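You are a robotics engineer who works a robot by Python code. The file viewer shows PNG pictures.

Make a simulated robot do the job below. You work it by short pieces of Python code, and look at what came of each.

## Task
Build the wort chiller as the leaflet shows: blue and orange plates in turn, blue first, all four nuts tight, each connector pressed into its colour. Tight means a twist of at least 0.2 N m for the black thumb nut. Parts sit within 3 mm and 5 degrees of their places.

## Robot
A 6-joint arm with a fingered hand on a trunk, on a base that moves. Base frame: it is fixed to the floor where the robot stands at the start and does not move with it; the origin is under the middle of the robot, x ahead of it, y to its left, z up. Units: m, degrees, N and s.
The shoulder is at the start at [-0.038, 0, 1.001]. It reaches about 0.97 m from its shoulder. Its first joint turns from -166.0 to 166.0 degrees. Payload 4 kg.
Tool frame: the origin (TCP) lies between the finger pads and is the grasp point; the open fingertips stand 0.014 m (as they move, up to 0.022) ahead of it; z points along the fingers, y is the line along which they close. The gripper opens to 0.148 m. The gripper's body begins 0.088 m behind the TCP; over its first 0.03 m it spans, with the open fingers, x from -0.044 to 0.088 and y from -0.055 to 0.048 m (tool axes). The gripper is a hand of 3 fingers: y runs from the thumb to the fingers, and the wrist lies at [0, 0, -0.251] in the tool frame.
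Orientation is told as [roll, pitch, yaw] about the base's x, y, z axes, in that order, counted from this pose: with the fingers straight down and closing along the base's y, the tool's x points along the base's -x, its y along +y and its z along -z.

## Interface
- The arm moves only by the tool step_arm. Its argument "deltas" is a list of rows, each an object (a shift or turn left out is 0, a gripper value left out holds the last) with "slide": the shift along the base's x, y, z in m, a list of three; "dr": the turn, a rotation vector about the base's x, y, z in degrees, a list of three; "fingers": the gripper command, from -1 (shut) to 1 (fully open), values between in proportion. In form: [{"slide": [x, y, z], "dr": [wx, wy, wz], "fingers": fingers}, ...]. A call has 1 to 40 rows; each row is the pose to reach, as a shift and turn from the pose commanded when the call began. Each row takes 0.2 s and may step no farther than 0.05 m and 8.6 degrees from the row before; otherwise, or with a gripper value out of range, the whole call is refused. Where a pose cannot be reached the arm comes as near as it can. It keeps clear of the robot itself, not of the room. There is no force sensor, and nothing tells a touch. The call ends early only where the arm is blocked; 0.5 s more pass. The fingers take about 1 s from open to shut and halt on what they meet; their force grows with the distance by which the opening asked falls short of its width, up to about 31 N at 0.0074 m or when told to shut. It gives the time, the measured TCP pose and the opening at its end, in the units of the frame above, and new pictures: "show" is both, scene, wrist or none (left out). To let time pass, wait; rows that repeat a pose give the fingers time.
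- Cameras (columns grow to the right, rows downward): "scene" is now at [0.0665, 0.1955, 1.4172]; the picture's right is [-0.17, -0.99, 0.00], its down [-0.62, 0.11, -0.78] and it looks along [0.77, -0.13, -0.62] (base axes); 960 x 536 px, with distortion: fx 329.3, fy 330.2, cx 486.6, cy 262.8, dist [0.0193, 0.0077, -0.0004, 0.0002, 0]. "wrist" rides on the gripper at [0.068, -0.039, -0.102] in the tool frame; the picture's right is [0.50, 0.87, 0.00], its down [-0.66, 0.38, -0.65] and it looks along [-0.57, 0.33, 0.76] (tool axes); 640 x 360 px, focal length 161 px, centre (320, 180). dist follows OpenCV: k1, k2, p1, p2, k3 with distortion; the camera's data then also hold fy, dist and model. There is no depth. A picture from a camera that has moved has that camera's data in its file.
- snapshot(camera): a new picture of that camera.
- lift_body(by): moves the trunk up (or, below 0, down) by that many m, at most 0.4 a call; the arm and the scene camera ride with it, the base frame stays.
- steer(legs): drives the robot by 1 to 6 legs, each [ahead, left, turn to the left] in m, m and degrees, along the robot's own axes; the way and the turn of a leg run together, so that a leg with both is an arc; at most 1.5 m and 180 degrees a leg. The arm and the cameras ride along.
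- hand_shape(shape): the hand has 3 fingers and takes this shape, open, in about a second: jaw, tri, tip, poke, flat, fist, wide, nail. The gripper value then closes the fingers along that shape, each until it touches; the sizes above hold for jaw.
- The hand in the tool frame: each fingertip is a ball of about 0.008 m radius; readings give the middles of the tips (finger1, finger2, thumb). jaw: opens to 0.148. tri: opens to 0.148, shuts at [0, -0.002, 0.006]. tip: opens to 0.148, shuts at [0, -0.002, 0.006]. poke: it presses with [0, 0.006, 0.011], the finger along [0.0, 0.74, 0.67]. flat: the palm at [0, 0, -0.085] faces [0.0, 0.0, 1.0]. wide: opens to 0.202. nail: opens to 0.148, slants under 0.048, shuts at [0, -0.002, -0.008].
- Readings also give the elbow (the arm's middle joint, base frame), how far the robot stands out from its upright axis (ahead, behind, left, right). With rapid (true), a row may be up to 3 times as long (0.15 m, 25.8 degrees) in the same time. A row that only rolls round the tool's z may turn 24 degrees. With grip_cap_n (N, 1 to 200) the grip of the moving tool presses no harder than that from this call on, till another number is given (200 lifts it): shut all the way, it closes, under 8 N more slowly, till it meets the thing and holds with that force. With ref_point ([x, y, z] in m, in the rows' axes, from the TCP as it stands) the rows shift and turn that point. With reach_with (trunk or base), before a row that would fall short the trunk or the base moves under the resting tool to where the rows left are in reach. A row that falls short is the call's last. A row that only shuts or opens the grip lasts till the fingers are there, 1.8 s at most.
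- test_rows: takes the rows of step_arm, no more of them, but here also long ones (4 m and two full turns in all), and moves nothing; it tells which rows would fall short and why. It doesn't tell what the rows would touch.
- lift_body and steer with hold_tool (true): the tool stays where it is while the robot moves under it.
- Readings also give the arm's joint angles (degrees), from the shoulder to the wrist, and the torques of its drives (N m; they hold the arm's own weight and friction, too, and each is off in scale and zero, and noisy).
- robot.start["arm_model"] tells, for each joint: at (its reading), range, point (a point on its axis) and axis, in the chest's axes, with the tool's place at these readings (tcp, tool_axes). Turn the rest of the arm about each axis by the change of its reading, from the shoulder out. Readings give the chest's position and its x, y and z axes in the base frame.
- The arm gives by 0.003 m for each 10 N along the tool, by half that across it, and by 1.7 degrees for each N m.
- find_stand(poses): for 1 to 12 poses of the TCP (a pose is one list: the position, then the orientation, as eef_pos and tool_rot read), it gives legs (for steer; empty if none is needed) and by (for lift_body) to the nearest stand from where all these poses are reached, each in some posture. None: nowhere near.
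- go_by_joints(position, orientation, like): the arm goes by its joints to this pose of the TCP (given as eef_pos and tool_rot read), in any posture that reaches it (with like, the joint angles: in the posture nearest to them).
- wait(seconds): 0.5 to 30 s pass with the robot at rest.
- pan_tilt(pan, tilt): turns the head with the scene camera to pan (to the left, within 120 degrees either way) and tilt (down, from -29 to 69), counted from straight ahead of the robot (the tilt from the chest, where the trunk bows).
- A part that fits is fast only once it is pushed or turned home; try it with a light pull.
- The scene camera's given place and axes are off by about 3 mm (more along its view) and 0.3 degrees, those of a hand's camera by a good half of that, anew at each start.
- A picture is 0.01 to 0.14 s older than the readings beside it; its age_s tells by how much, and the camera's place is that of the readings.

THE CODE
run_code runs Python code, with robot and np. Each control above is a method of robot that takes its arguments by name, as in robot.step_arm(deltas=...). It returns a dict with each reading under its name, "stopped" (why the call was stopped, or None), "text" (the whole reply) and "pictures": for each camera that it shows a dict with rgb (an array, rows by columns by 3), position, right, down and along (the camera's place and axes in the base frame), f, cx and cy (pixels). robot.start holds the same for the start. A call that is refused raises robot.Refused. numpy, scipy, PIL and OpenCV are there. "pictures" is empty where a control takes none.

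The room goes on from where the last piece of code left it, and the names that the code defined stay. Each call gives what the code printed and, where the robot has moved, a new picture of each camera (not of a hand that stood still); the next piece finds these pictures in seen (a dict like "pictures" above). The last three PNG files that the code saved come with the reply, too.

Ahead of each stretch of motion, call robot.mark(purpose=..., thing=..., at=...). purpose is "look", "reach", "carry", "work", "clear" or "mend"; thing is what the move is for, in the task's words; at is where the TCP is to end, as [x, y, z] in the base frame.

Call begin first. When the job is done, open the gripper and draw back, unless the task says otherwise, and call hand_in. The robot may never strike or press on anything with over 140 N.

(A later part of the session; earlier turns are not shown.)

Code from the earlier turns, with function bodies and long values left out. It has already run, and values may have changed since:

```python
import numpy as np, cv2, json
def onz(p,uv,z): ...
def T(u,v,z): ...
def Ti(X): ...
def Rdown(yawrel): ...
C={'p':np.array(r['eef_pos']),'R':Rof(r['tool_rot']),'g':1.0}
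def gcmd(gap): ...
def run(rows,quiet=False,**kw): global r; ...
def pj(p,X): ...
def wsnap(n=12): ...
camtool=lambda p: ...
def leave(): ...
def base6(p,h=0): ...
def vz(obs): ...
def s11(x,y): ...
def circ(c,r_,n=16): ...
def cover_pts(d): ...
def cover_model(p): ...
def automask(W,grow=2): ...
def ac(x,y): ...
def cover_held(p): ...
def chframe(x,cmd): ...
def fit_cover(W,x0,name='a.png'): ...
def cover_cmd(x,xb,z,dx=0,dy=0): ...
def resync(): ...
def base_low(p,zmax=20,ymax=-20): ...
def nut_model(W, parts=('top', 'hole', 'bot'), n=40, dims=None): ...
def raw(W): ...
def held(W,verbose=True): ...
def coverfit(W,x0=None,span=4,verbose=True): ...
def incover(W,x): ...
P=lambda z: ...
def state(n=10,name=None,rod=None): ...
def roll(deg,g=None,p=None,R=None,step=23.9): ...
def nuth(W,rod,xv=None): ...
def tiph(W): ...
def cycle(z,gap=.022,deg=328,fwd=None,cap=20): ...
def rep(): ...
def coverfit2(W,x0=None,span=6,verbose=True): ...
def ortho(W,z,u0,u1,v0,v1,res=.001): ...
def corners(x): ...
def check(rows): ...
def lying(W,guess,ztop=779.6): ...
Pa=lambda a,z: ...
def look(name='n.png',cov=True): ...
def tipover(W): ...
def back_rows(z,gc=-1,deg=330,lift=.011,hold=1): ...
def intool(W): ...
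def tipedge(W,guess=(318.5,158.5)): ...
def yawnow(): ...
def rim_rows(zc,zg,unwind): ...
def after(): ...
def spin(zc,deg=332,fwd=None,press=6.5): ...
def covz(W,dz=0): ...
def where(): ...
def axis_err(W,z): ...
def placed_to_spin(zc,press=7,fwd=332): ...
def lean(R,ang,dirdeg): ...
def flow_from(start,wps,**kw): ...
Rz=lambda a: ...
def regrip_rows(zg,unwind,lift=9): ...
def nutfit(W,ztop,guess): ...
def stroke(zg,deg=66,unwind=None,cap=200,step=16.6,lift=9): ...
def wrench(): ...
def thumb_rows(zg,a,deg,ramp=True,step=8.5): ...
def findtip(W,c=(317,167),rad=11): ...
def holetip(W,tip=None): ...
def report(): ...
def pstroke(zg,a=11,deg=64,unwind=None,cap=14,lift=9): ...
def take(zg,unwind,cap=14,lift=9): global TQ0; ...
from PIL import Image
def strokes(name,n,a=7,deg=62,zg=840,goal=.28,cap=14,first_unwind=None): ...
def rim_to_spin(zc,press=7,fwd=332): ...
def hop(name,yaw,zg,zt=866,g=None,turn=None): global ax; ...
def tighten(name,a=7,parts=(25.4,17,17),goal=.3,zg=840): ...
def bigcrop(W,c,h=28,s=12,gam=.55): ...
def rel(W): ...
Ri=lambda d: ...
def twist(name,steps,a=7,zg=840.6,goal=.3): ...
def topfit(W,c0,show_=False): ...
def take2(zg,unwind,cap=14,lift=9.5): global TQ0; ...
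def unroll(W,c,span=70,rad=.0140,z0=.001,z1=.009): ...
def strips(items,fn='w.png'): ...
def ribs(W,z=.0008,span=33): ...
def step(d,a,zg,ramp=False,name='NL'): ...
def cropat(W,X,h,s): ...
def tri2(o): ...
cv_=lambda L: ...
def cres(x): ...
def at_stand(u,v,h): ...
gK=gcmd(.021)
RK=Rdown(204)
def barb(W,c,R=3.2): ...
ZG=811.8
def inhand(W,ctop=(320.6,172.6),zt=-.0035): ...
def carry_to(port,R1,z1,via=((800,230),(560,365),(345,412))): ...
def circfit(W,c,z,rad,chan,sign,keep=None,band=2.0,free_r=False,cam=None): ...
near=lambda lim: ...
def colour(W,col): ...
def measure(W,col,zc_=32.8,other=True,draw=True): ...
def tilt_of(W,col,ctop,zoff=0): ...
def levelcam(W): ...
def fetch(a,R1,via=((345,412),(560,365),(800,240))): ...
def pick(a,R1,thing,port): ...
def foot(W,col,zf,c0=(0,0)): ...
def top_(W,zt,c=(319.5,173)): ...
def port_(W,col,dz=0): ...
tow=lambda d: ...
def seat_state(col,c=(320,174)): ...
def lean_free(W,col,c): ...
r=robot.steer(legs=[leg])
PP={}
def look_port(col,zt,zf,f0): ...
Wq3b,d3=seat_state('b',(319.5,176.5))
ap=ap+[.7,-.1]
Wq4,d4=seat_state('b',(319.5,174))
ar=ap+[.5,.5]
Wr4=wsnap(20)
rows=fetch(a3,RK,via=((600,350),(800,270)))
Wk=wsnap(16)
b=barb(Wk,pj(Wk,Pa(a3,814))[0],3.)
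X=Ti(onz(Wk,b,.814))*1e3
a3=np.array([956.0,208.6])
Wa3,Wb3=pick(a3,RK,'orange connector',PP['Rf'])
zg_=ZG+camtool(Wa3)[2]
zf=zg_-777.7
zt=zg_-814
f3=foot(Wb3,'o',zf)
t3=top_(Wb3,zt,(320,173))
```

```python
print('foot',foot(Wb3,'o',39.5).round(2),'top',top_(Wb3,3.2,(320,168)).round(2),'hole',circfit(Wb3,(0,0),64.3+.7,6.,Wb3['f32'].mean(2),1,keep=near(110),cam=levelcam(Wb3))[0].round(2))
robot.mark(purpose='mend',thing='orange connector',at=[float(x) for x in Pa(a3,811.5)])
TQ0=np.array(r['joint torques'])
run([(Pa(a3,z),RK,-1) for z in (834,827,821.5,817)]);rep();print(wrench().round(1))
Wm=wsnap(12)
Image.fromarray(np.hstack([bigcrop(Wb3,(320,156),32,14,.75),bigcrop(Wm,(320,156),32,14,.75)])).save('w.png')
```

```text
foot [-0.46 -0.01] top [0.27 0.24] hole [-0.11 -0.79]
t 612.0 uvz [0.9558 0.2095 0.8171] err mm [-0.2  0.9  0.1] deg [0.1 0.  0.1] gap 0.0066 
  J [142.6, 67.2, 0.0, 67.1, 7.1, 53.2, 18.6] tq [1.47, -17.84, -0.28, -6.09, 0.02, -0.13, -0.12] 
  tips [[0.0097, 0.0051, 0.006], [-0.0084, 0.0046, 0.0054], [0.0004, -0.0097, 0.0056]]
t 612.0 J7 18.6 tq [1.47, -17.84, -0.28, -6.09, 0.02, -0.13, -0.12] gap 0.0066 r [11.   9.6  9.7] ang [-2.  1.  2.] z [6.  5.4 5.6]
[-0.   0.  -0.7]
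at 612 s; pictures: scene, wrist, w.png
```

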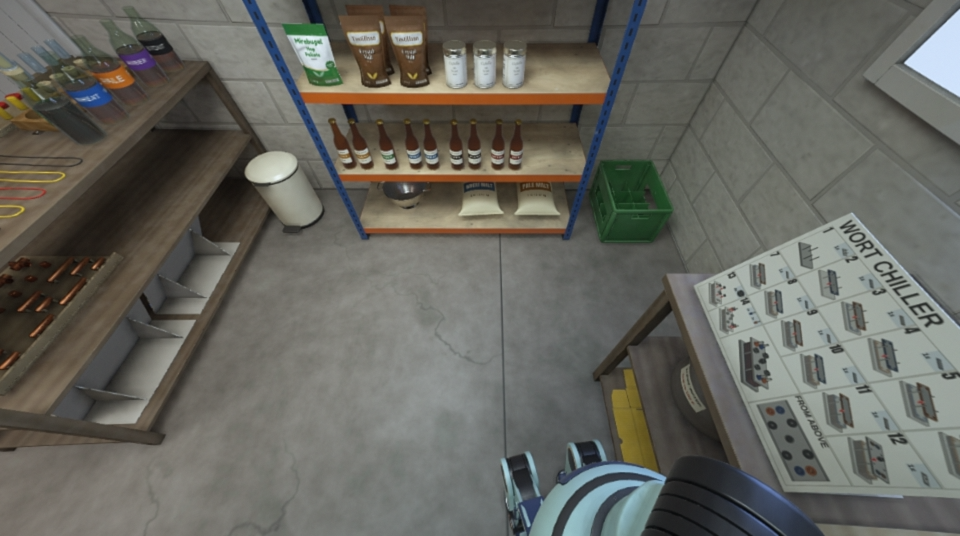

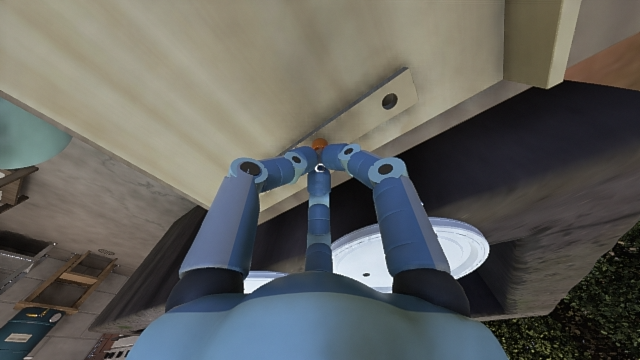

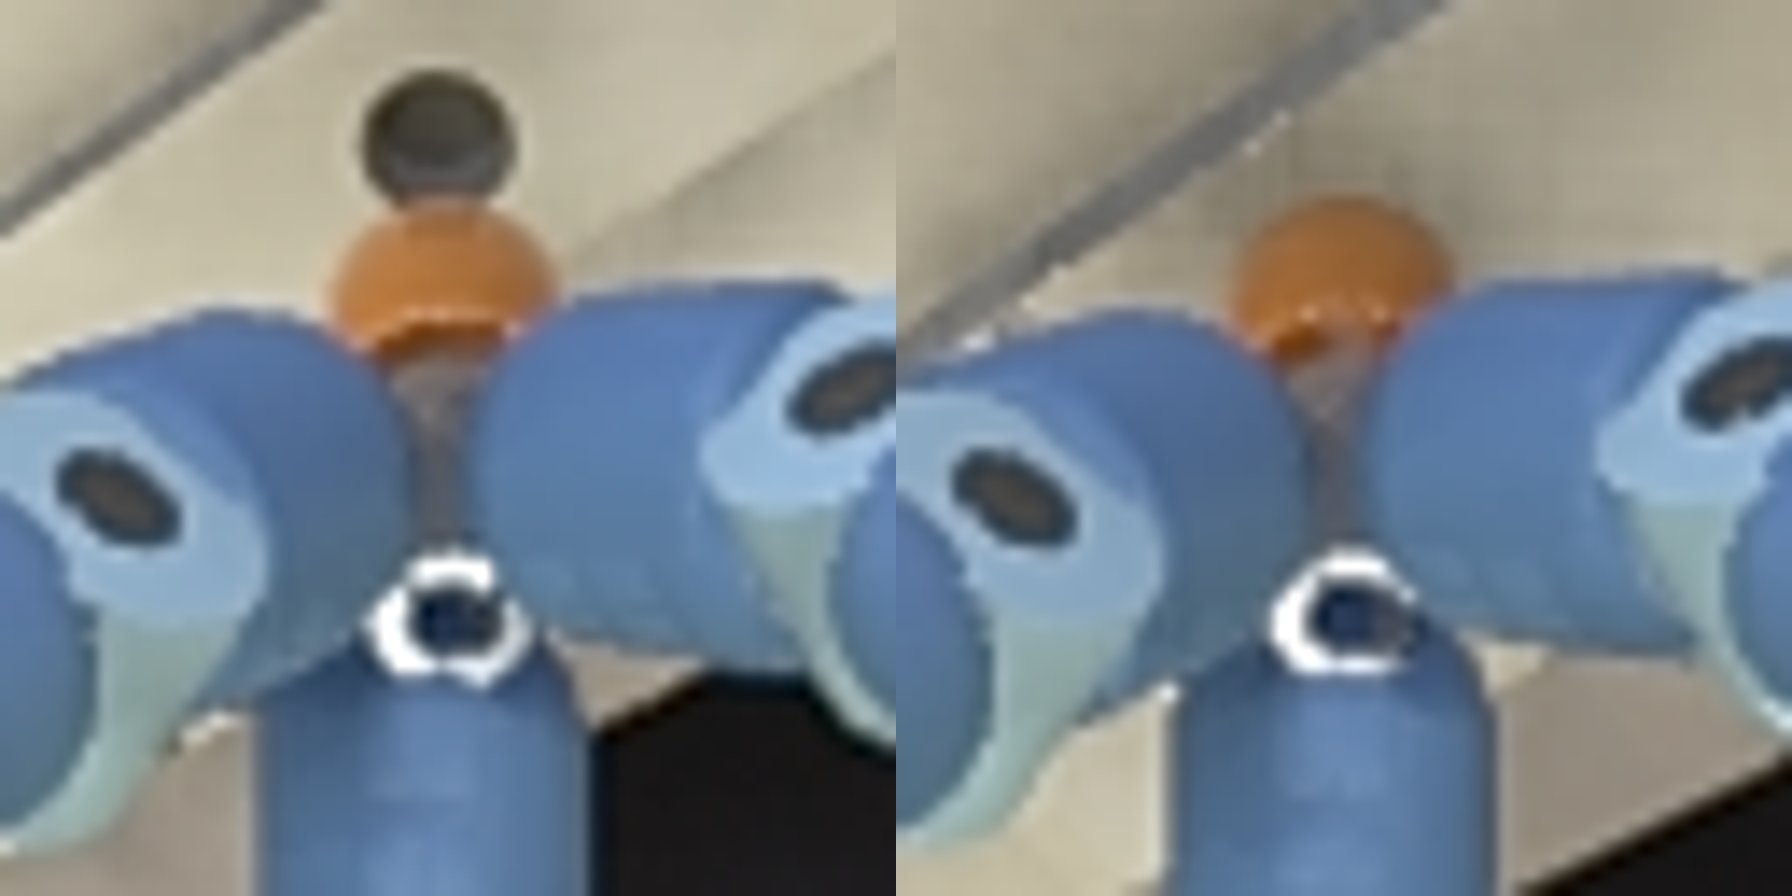

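```python
gS=gcmd(.017)
run([(Pa(a3,817),RK,gS),(Pa(a3,811.2),RK,gS),(Pa(a3,811.2),RK,-1),(Pa(a3,811.2),RK,-1),(Pa(a3,811.2),RK,-1)],grip_cap_n=10);rep()
Wa3=wsnap(12);zg_=811.2+(camtool(Wa3)[2]+(r['eef_pos'][2]-C['p'][2])*1e3)/2
robot.mark(purpose='carry',thing='orange connector',at=[float(x) for x in Pa(PP['Rf'],856)])
run([(Pa(a3,z),RK,-1) for z in (815,822,831,842)],quiet=True);rep();Wb3=wsnap(16)
zf=zg_-777.7;zt=zg_-814
f3=foot(Wb3,'o',zf);t3=top_(Wb3,zt,(320,173));print('foot',f3.round(2),'top',t3.round(2),zf,zt)
Image.fromarray(np.hstack([bigcrop(Wa3,(320,156),32,14,.75),bigcrop(Wb3,(320,156),32,14,.75)])).save('w.png')
```

```text
t 614.6 uvz [0.9567 0.2094 0.8105] err mm [ 0.7  0.8 -0.7] deg [0.1 0.  0.1] gap 0.0071 
  J [142.5, 67.8, 0.0, 67.0, 7.2, 52.7, 18.6] tq [1.42, -17.7, -0.29, -6.22, 0.01, -0.03, -0.1] 
  tips [[0.0079, 0.0049, 0.0043], [-0.0084, 0.0046, 0.0054], [0.0004, -0.0097, 0.0056]]
t 614.6 J7 18.6 tq [1.42, -17.7, -0.29, -6.22, 0.01, -0.03, -0.1] gap 0.0071 r [9.3 9.6 9.7] ang [2. 1. 2.] z [4.3 5.4 5.6]
t 615.8 J7 18.7 tq [0.99, -16.97, -0.33, -6.58, -0.01, -0.01, -0.05] gap 0.0071 r [9.3 9.6 9.7] ang [2. 1. 2.] z [4.3 5.4 5.6]
foot [-1.58 -0.57] top [-0.82 -0.32] 33.14999999999998 -3.1499999999999773
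at 616 s; pictures: scene, wrist, w.png
```

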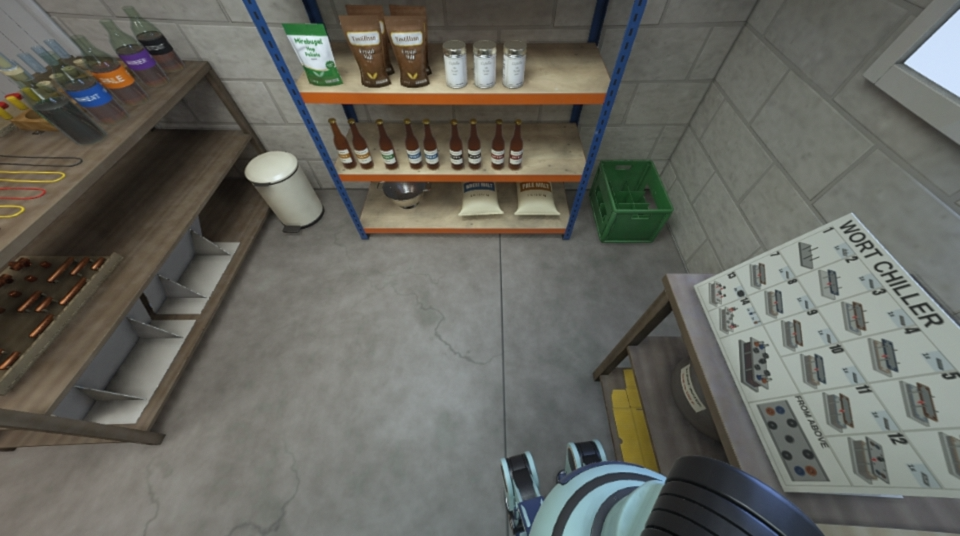

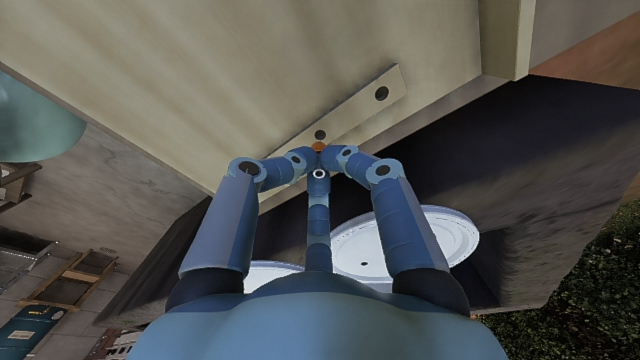

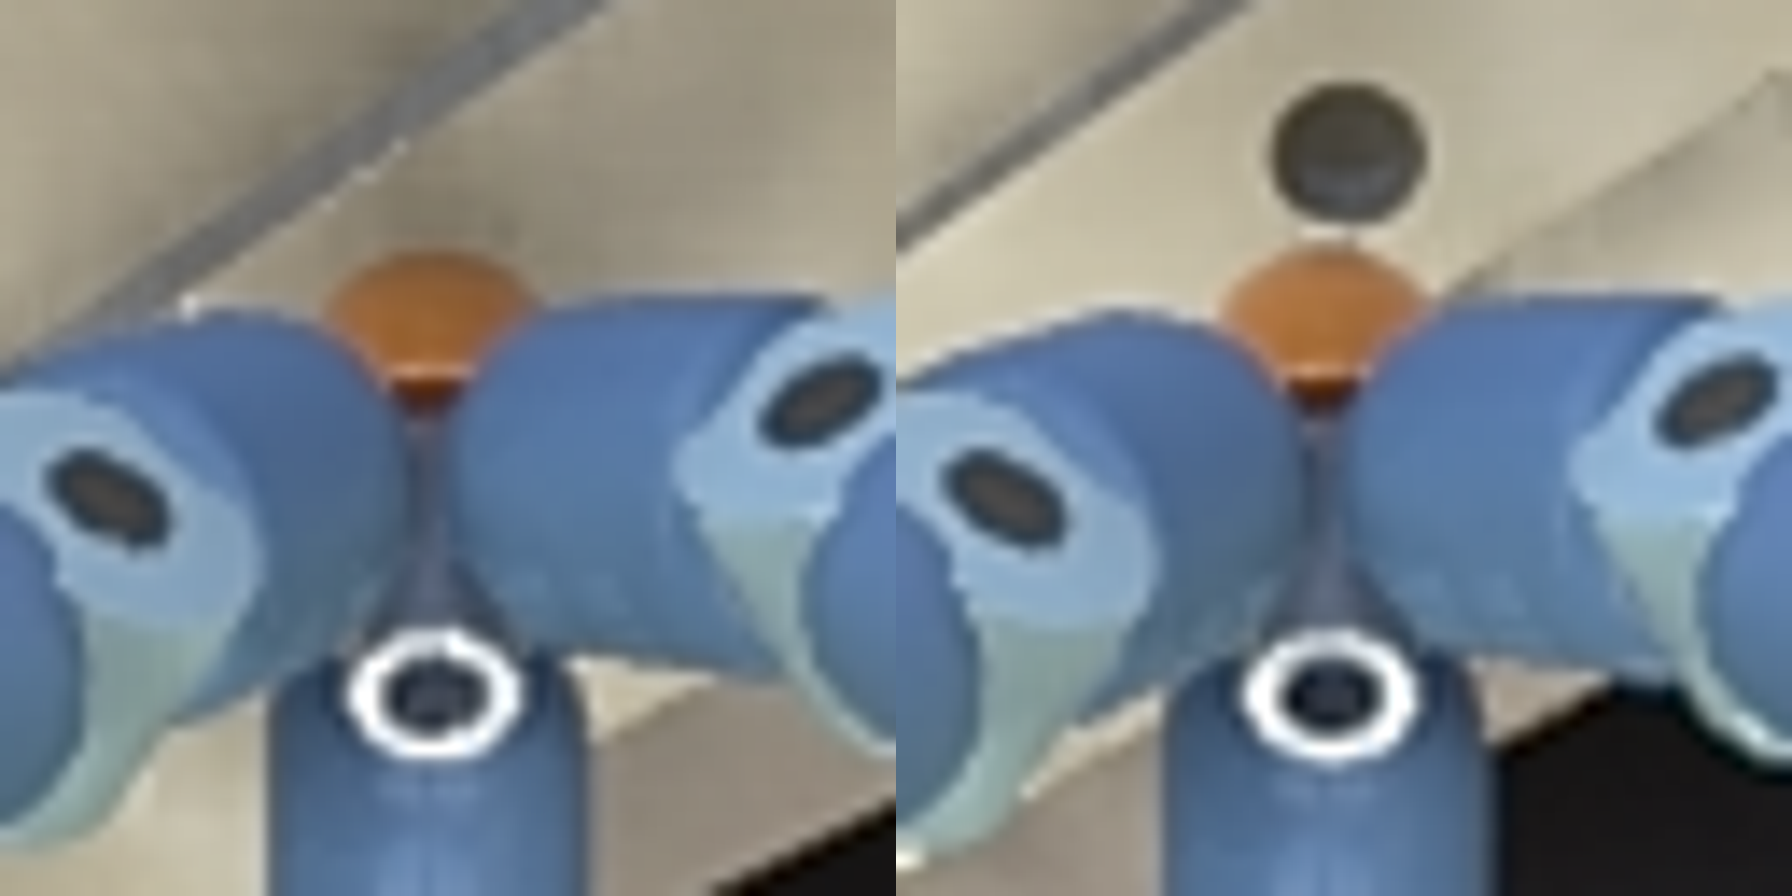

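```python
tg=np.array([-1.15,-.55]);pl=PP['Rf']-tow(tg)+[-.2,0];print(pl)
rows=carry_to(pl,RK,870,via=((800,290),(600,405)));check(rows)
print(min(np.linalg.norm(Ti(p_)[:2]*1e3-PP['Rn']) for p_,_,_ in rows))
run(rows);TQ0=np.array(r['joint torques'])
Wq,pc,t=look_port('o',zt,zf,tg)
```

```text
[410.3539 434.0378]
rows 20 clear 0.165 |J7| 71.0 |J1| 142.0 ik 0.0 elbow min 40.0 end [92. 68.  0. 41. 10. 71. 71.]
32.7420188735021
t 620.4 uvz [0.41   0.4348 0.8694] err mm [-0.4  0.7 -0.6] deg [0.1 0.  0.1] gap 0.0064 
  J [91.6, 68.4, 0.0, 40.4, 9.7, 71.5, 71.1] tq [2.69, -18.95, -0.28, -6.69, 0.01, -0.05, -0.07] 
  tips [[0.009, 0.0049, 0.0063], [-0.0084, 0.0046, 0.0054], [0.0004, -0.0097, 0.0056]]
[0.  0.4 0. ] port [-1.28 -2.09] 12.53 top [-0.13 -0.04] foot [-1.55 -0.57]
at 620 s; pictures: scene, wrist, w.png
```

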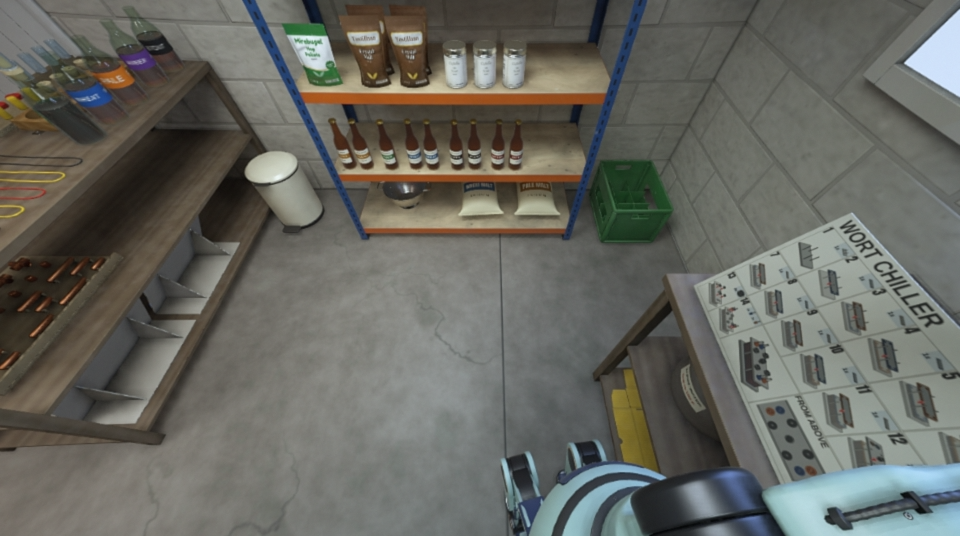

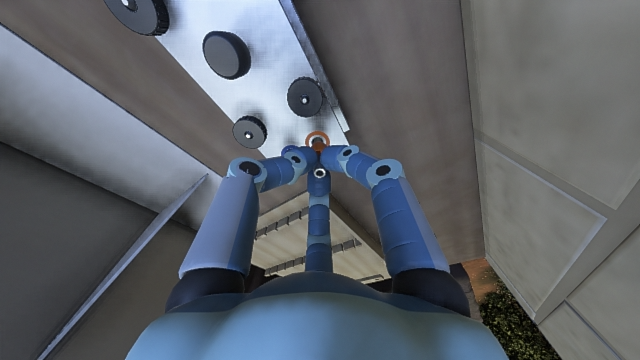

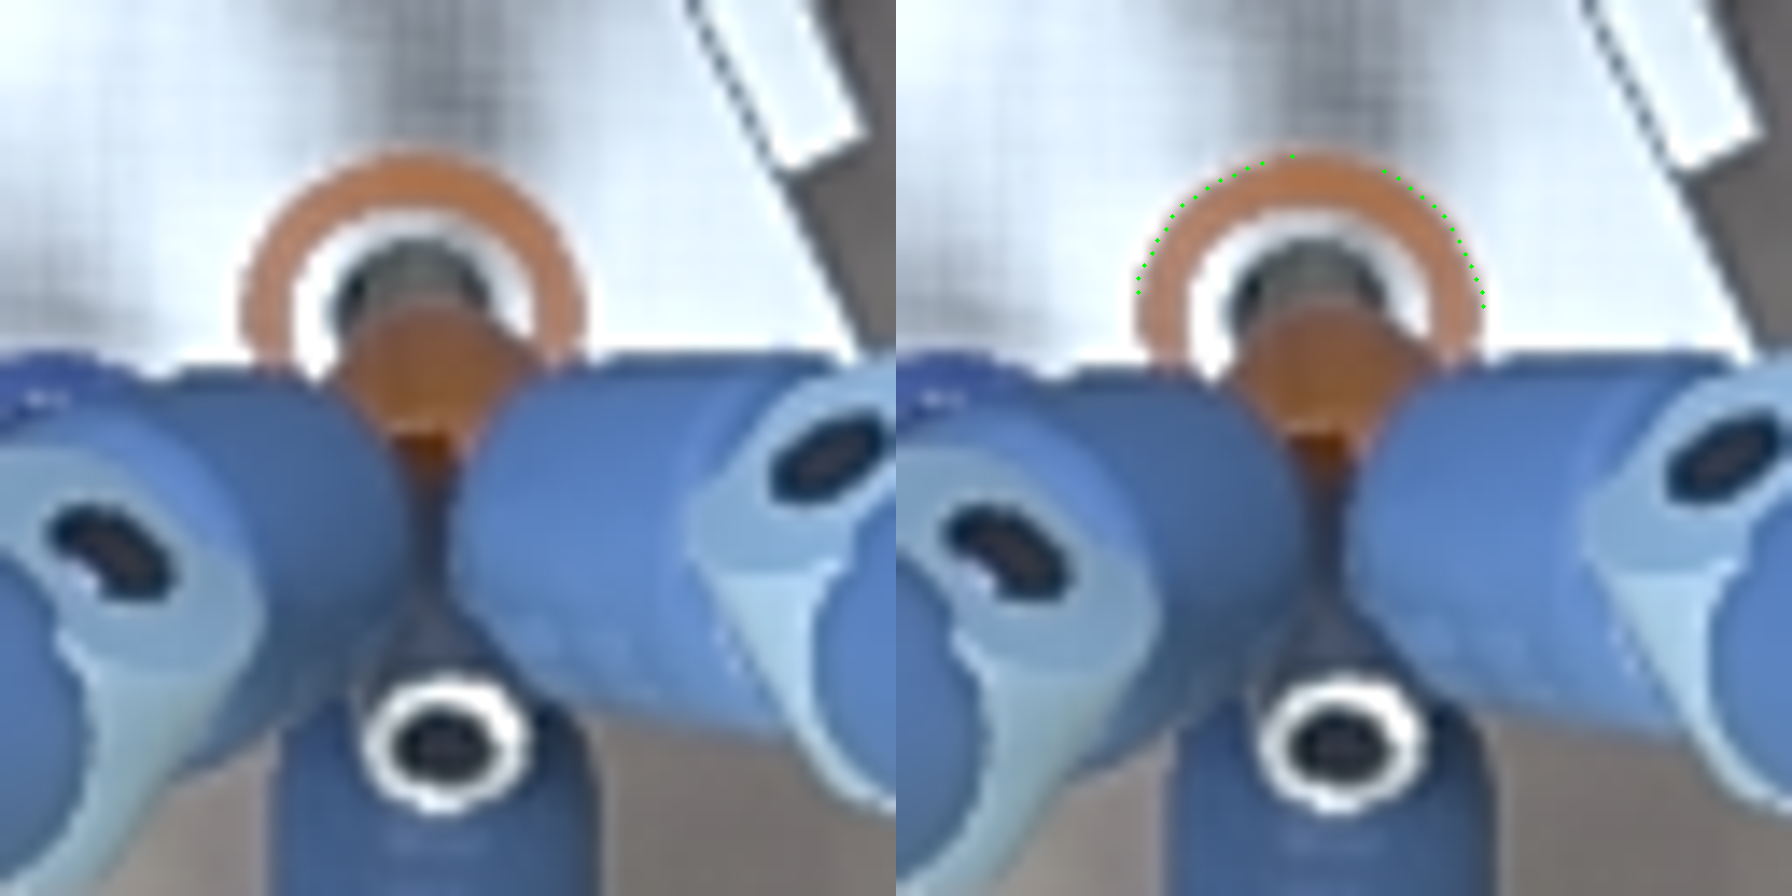

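```python
ae=pl+[-1.3,-.9];ap=pl+[-1.7,-1.6]
robot.mark(purpose='work',thing='orange connector',at=[float(x) for x in Pa(ap,856)])
run([(Pa(ae,z),RK,-1) for z in (867.5,864.5,860)]+[(Pa(ap,z),RK,-1) for z in (855,850,845,840)]);rep()
Wq3,d3=seat_state('o',(319.5,175))
Image.fromarray(np.hstack([bigcrop(Wq3,(320,156),32,14,.75),Wq3['draw']])).save('w.png')
```

```text
t 622.1 uvz [0.4083 0.4352 0.8546] err mm [-0.4  2.8 14.6] deg [0.9 0.1 0.2] gap 0.0096 
  J [91.2, 69.4, 0.0, 41.1, 9.7, 69.3, 71.2] tq [-0.65, -4.31, -0.29, 1.04, 0.4, -0.47, -0.05] 
  tips [[0.0072, 0.0057, 0.0047], [-0.0095, 0.0052, 0.0035], [0.0002, -0.0098, 0.0038]]
t 622.1 J7 71.2 tq [-0.65, -4.31, -0.29, 1.04, 0.4, -0.47, -0.05] gap 0.0096 r [ 9.2 10.8  9.8] ang [8. 1. 1.] z [4.7 3.5 3.8]
force [ 1.7 -1.6 22.8] hand over cover 31.6 port [-1.51 -0.48] top [-1.47  0.26] lean of top (u,v) [0.66 0.34]
at 622 s; pictures: scene, wrist, w.png
```

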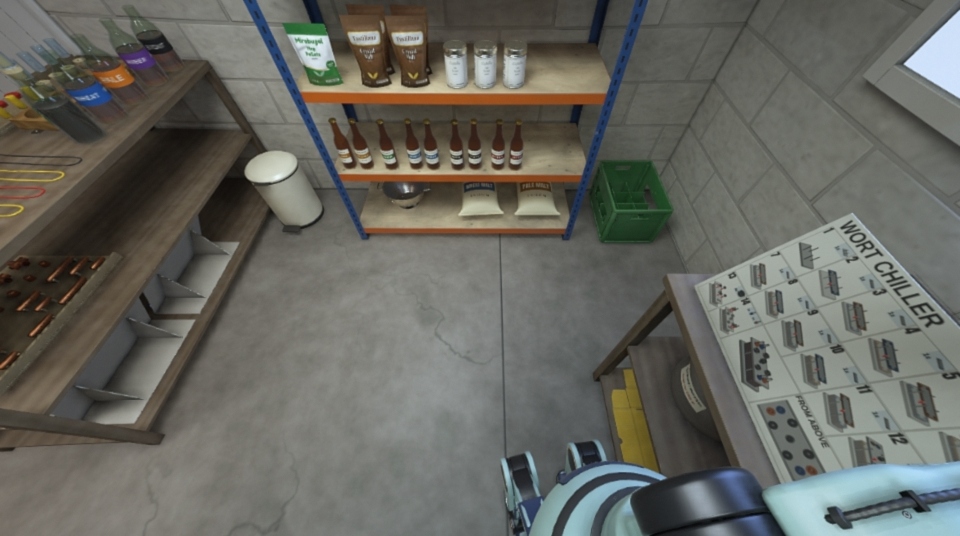

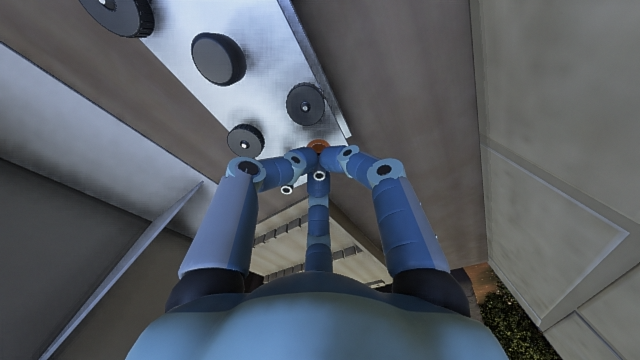

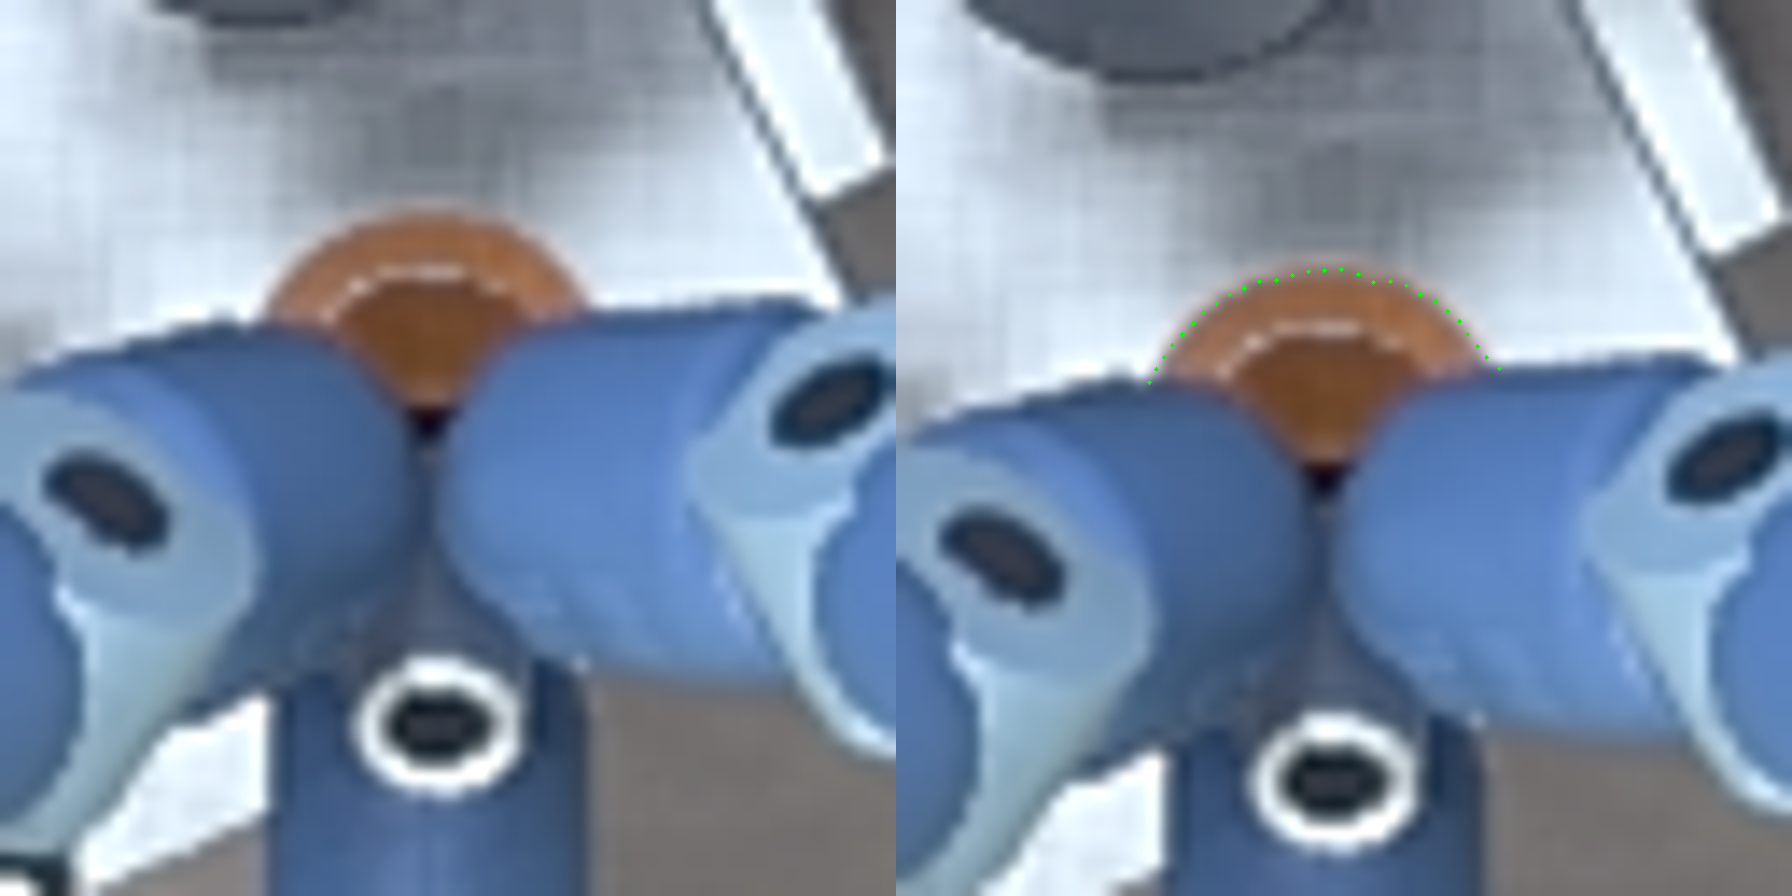

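```python
ap=ap+[.2,.2]
run([(Pa(ap,z),RK,-1) for z in (848,857,861.5)]);rep()
Wq4,d4=seat_state('o',(319.5,173))
Image.fromarray(np.hstack([bigcrop(Wq3,(320,156),32,14,.75),bigcrop(Wq4,(320,156),32,14,.75)])).save('w.png')
```

```text
t 623.0 uvz [0.4089 0.4334 0.8579] err mm [ 0.1  0.7 -3.6] deg [-0.   0.1  0.2] gap 0.0077 
  J [91.3, 69.0, 0.0, 41.0, 9.7, 70.4, 71.2] tq [2.71, -21.53, -0.35, -9.05, 0.27, -0.14, -0.1] 
  tips [[0.0085, 0.0052, 0.0053], [-0.0082, 0.0047, 0.0043], [0.0, -0.0095, 0.005]]
t 623.0 J7 71.2 tq [2.71, -21.53, -0.35, -9.05, 0.27, -0.14, -0.1] gap 0.0077 r [10.   9.5  9.5] ang [1. 0. 0.] z [5.3 4.3 5. ]
force [ 1.  -0.5 -4.2] hand over cover 35.0 port [-1.36  0.18] top [-1.7   0.24] lean of top (u,v) [ 0.19 -0.28]
at 623 s; pictures: scene, wrist, w.png
```

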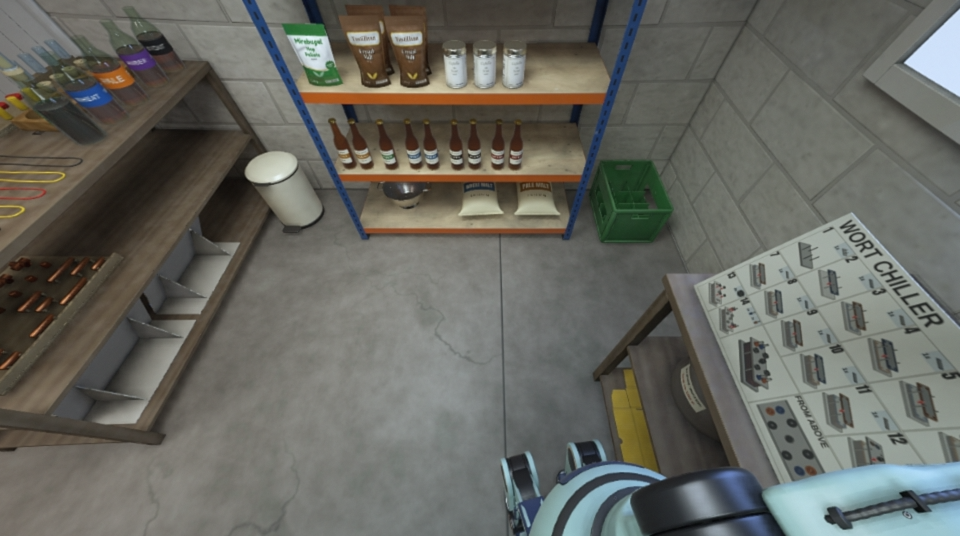

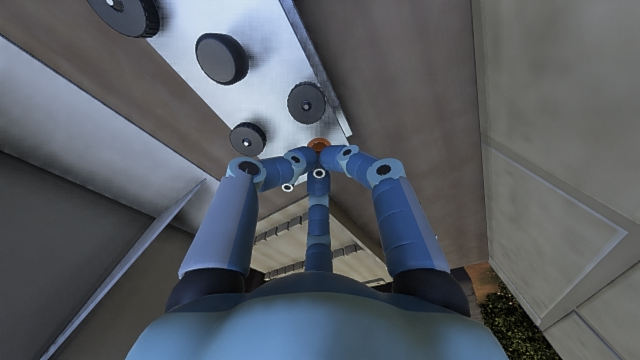

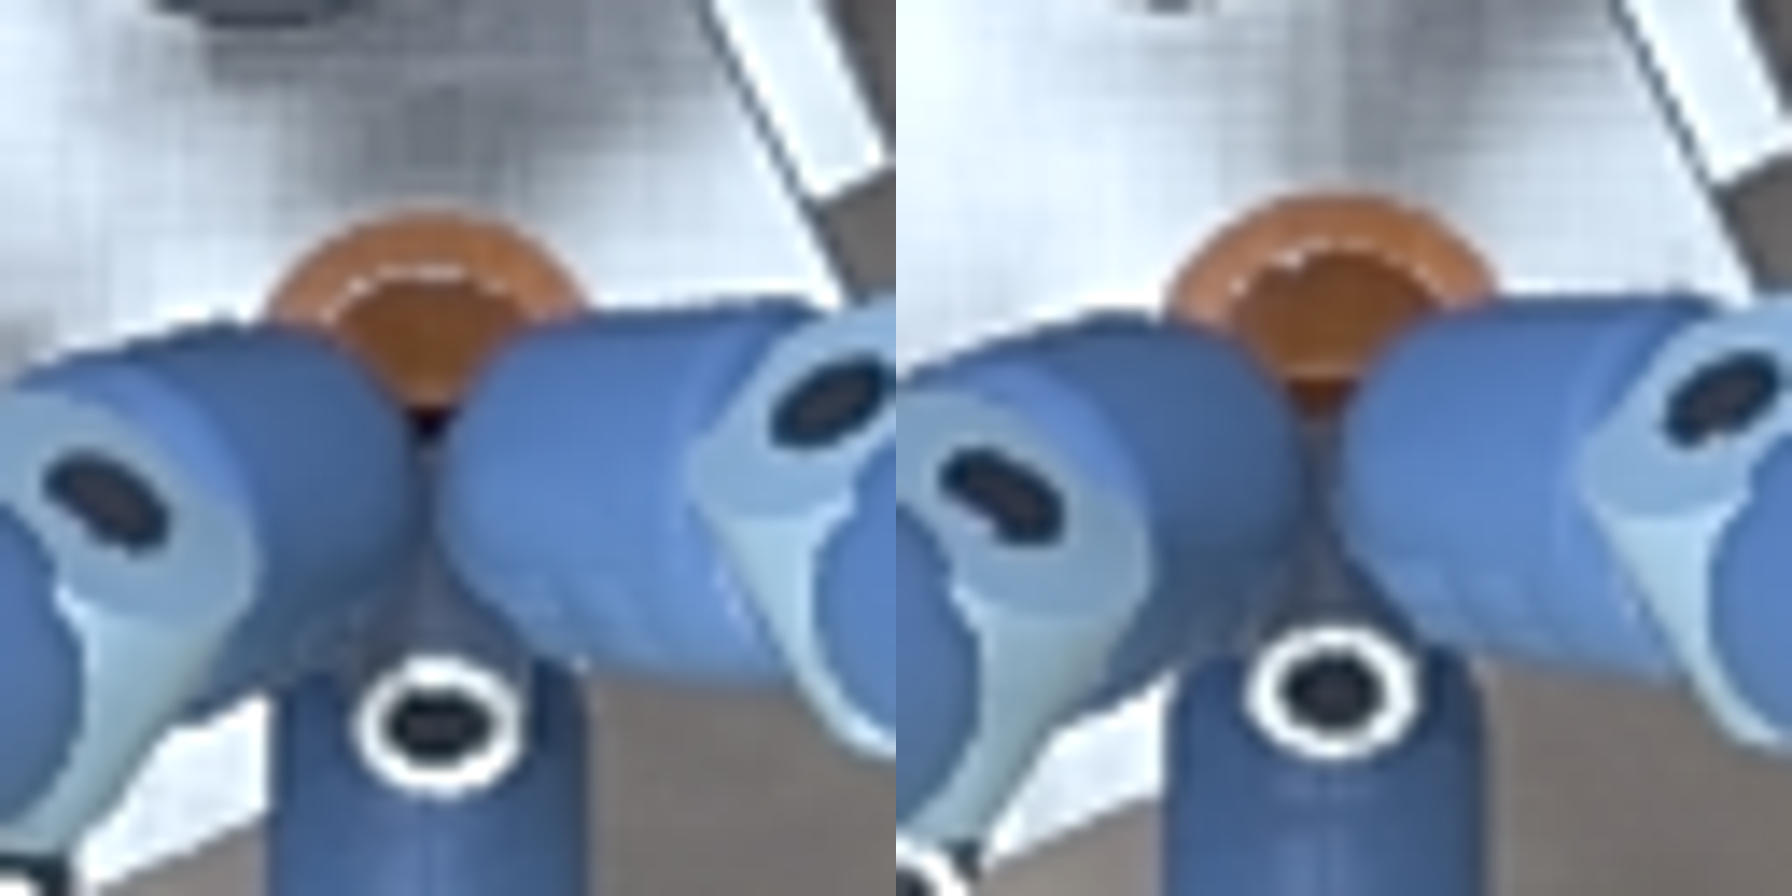

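```python
end=T(.375,.395,.975)
robot.mark(purpose='clear',thing='wort chiller',at=[float(x) for x in end])
rows=[(Pa(ap,858),RK,-1),(Pa(ap,858),RK,gK)]
rows+=flow_from((Pa(ap,858),RK,gK),[(Pa(ap,886),RK,gK,.018,.01),(T(.40,.42,.93),Rdown(180),gcmd(.06),.022),(end,Rdown(144),gcmd(.11),.012)],v0=.01,wmax=8.3)
check(rows)
for p_,R_,g_ in rows: print((Ti(p_)*1e3).round(0),round(g_,2),end='; ')
run(rows);Wf=wsnap(24)
Image.fromarray(np.clip(Wf['f32'][30:170,190:490],0,255).astype(np.uint8)).resize((1950,910),Image.BICUBIC).save('w.png')
```

```text
rows 12 clear 0.158 |J7| 134.0 |J1| 92.0 ik 0.0 elbow min 41.0 end [ 90.  54.   0.  51.   9.  75. 134.]
[409. 433. 858.] -1; [409. 433. 858.] -0.72; [409. 433. 869.] -0.72; [409. 432. 882.] -0.7; [406. 429. 898.] -0.57; [404. 425. 912.] -0.41; [400. 421. 925.] -0.24; [396. 416. 936.] -0.09; [391. 411. 946.] 0.06; [386. 406. 956.] 0.2; [380. 400. 966.] 0.35; [375. 395. 975.] 0.49; t 626.4 uvz [0.3741 0.3951 0.9731] err mm [-0.9  0.1 -1.9] deg [0.2 0.1 0.1] gap 0.1069 
  J [89.5, 53.8, 0.0, 51.3, 9.5, 74.7, 133.8] tq [2.73, -16.85, -0.29, -7.05, 0.0, -0.04, -0.13] 
  tips [[0.0545, 0.0302, 0.0063], [-0.0542, 0.0311, 0.0056], [0.0001, -0.0629, 0.0062]]
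at 626 s; pictures: scene, wrist, w.png
```

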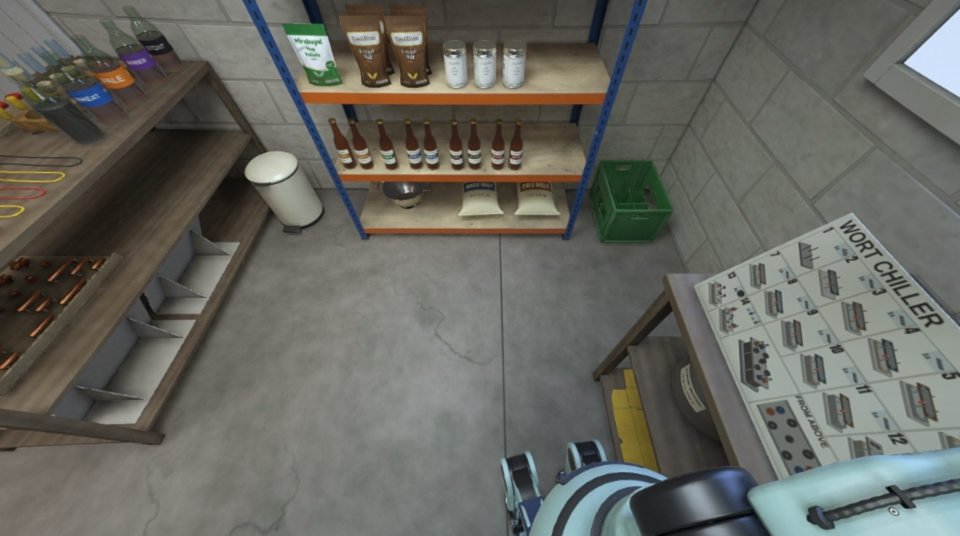

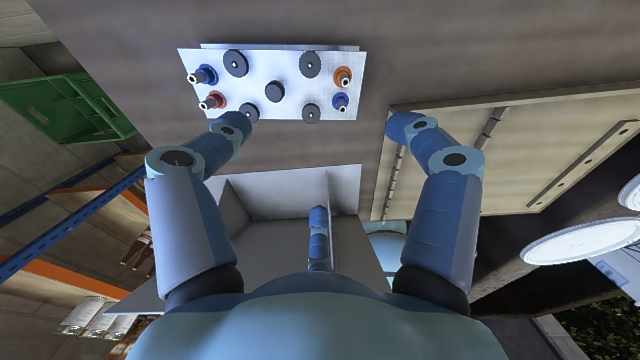

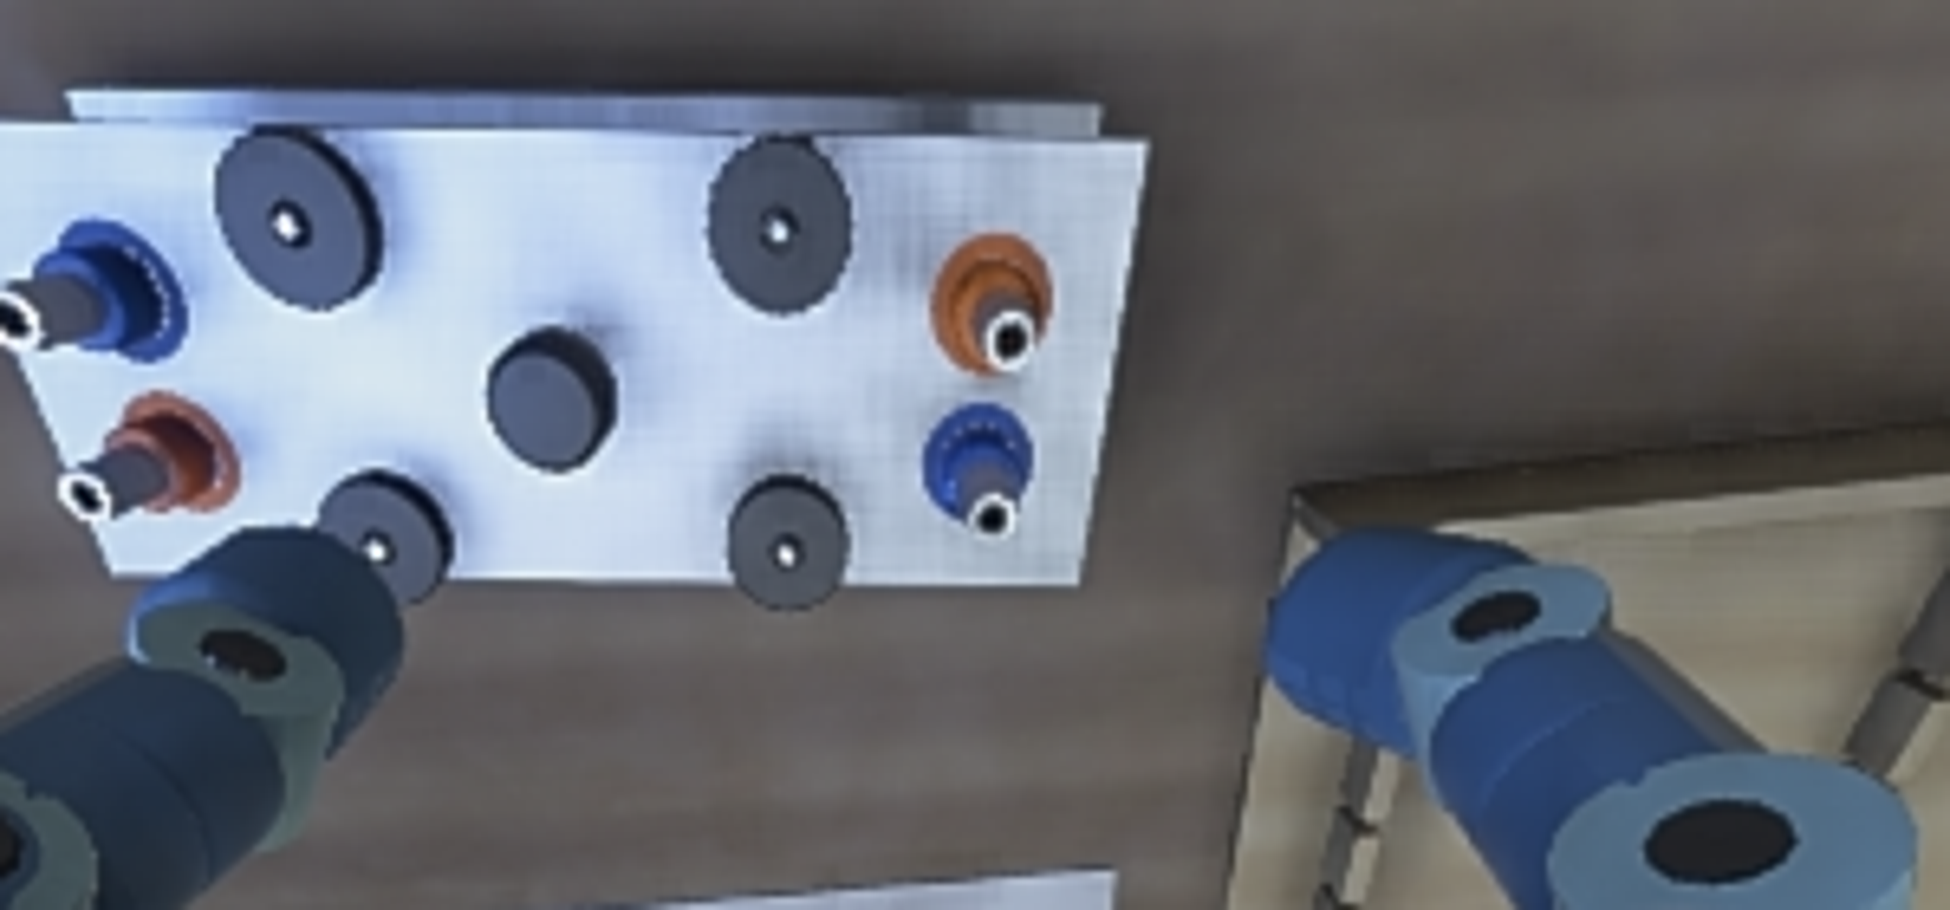

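```python
from PIL import Image
rs = robot.snapshot(camera="scene")
rw = robot.snapshot(camera="wrist")
S = rs["pictures"]["scene"]; W = rw["pictures"]["wrist"]
Image.fromarray(np.asarray(S["rgb"]).astype(np.uint8)).resize((1920,1072), Image.LANCZOS).save("final_scene.png")
Image.fromarray(np.asarray(W["rgb"]).astype(np.uint8)).resize((1920,1080), Image.LANCZOS).save("final_wrist.png")
print(rs["text"][:1500])
```

```text
taken
at 626 s; pictures: final_scene.png, final_wrist.png
```

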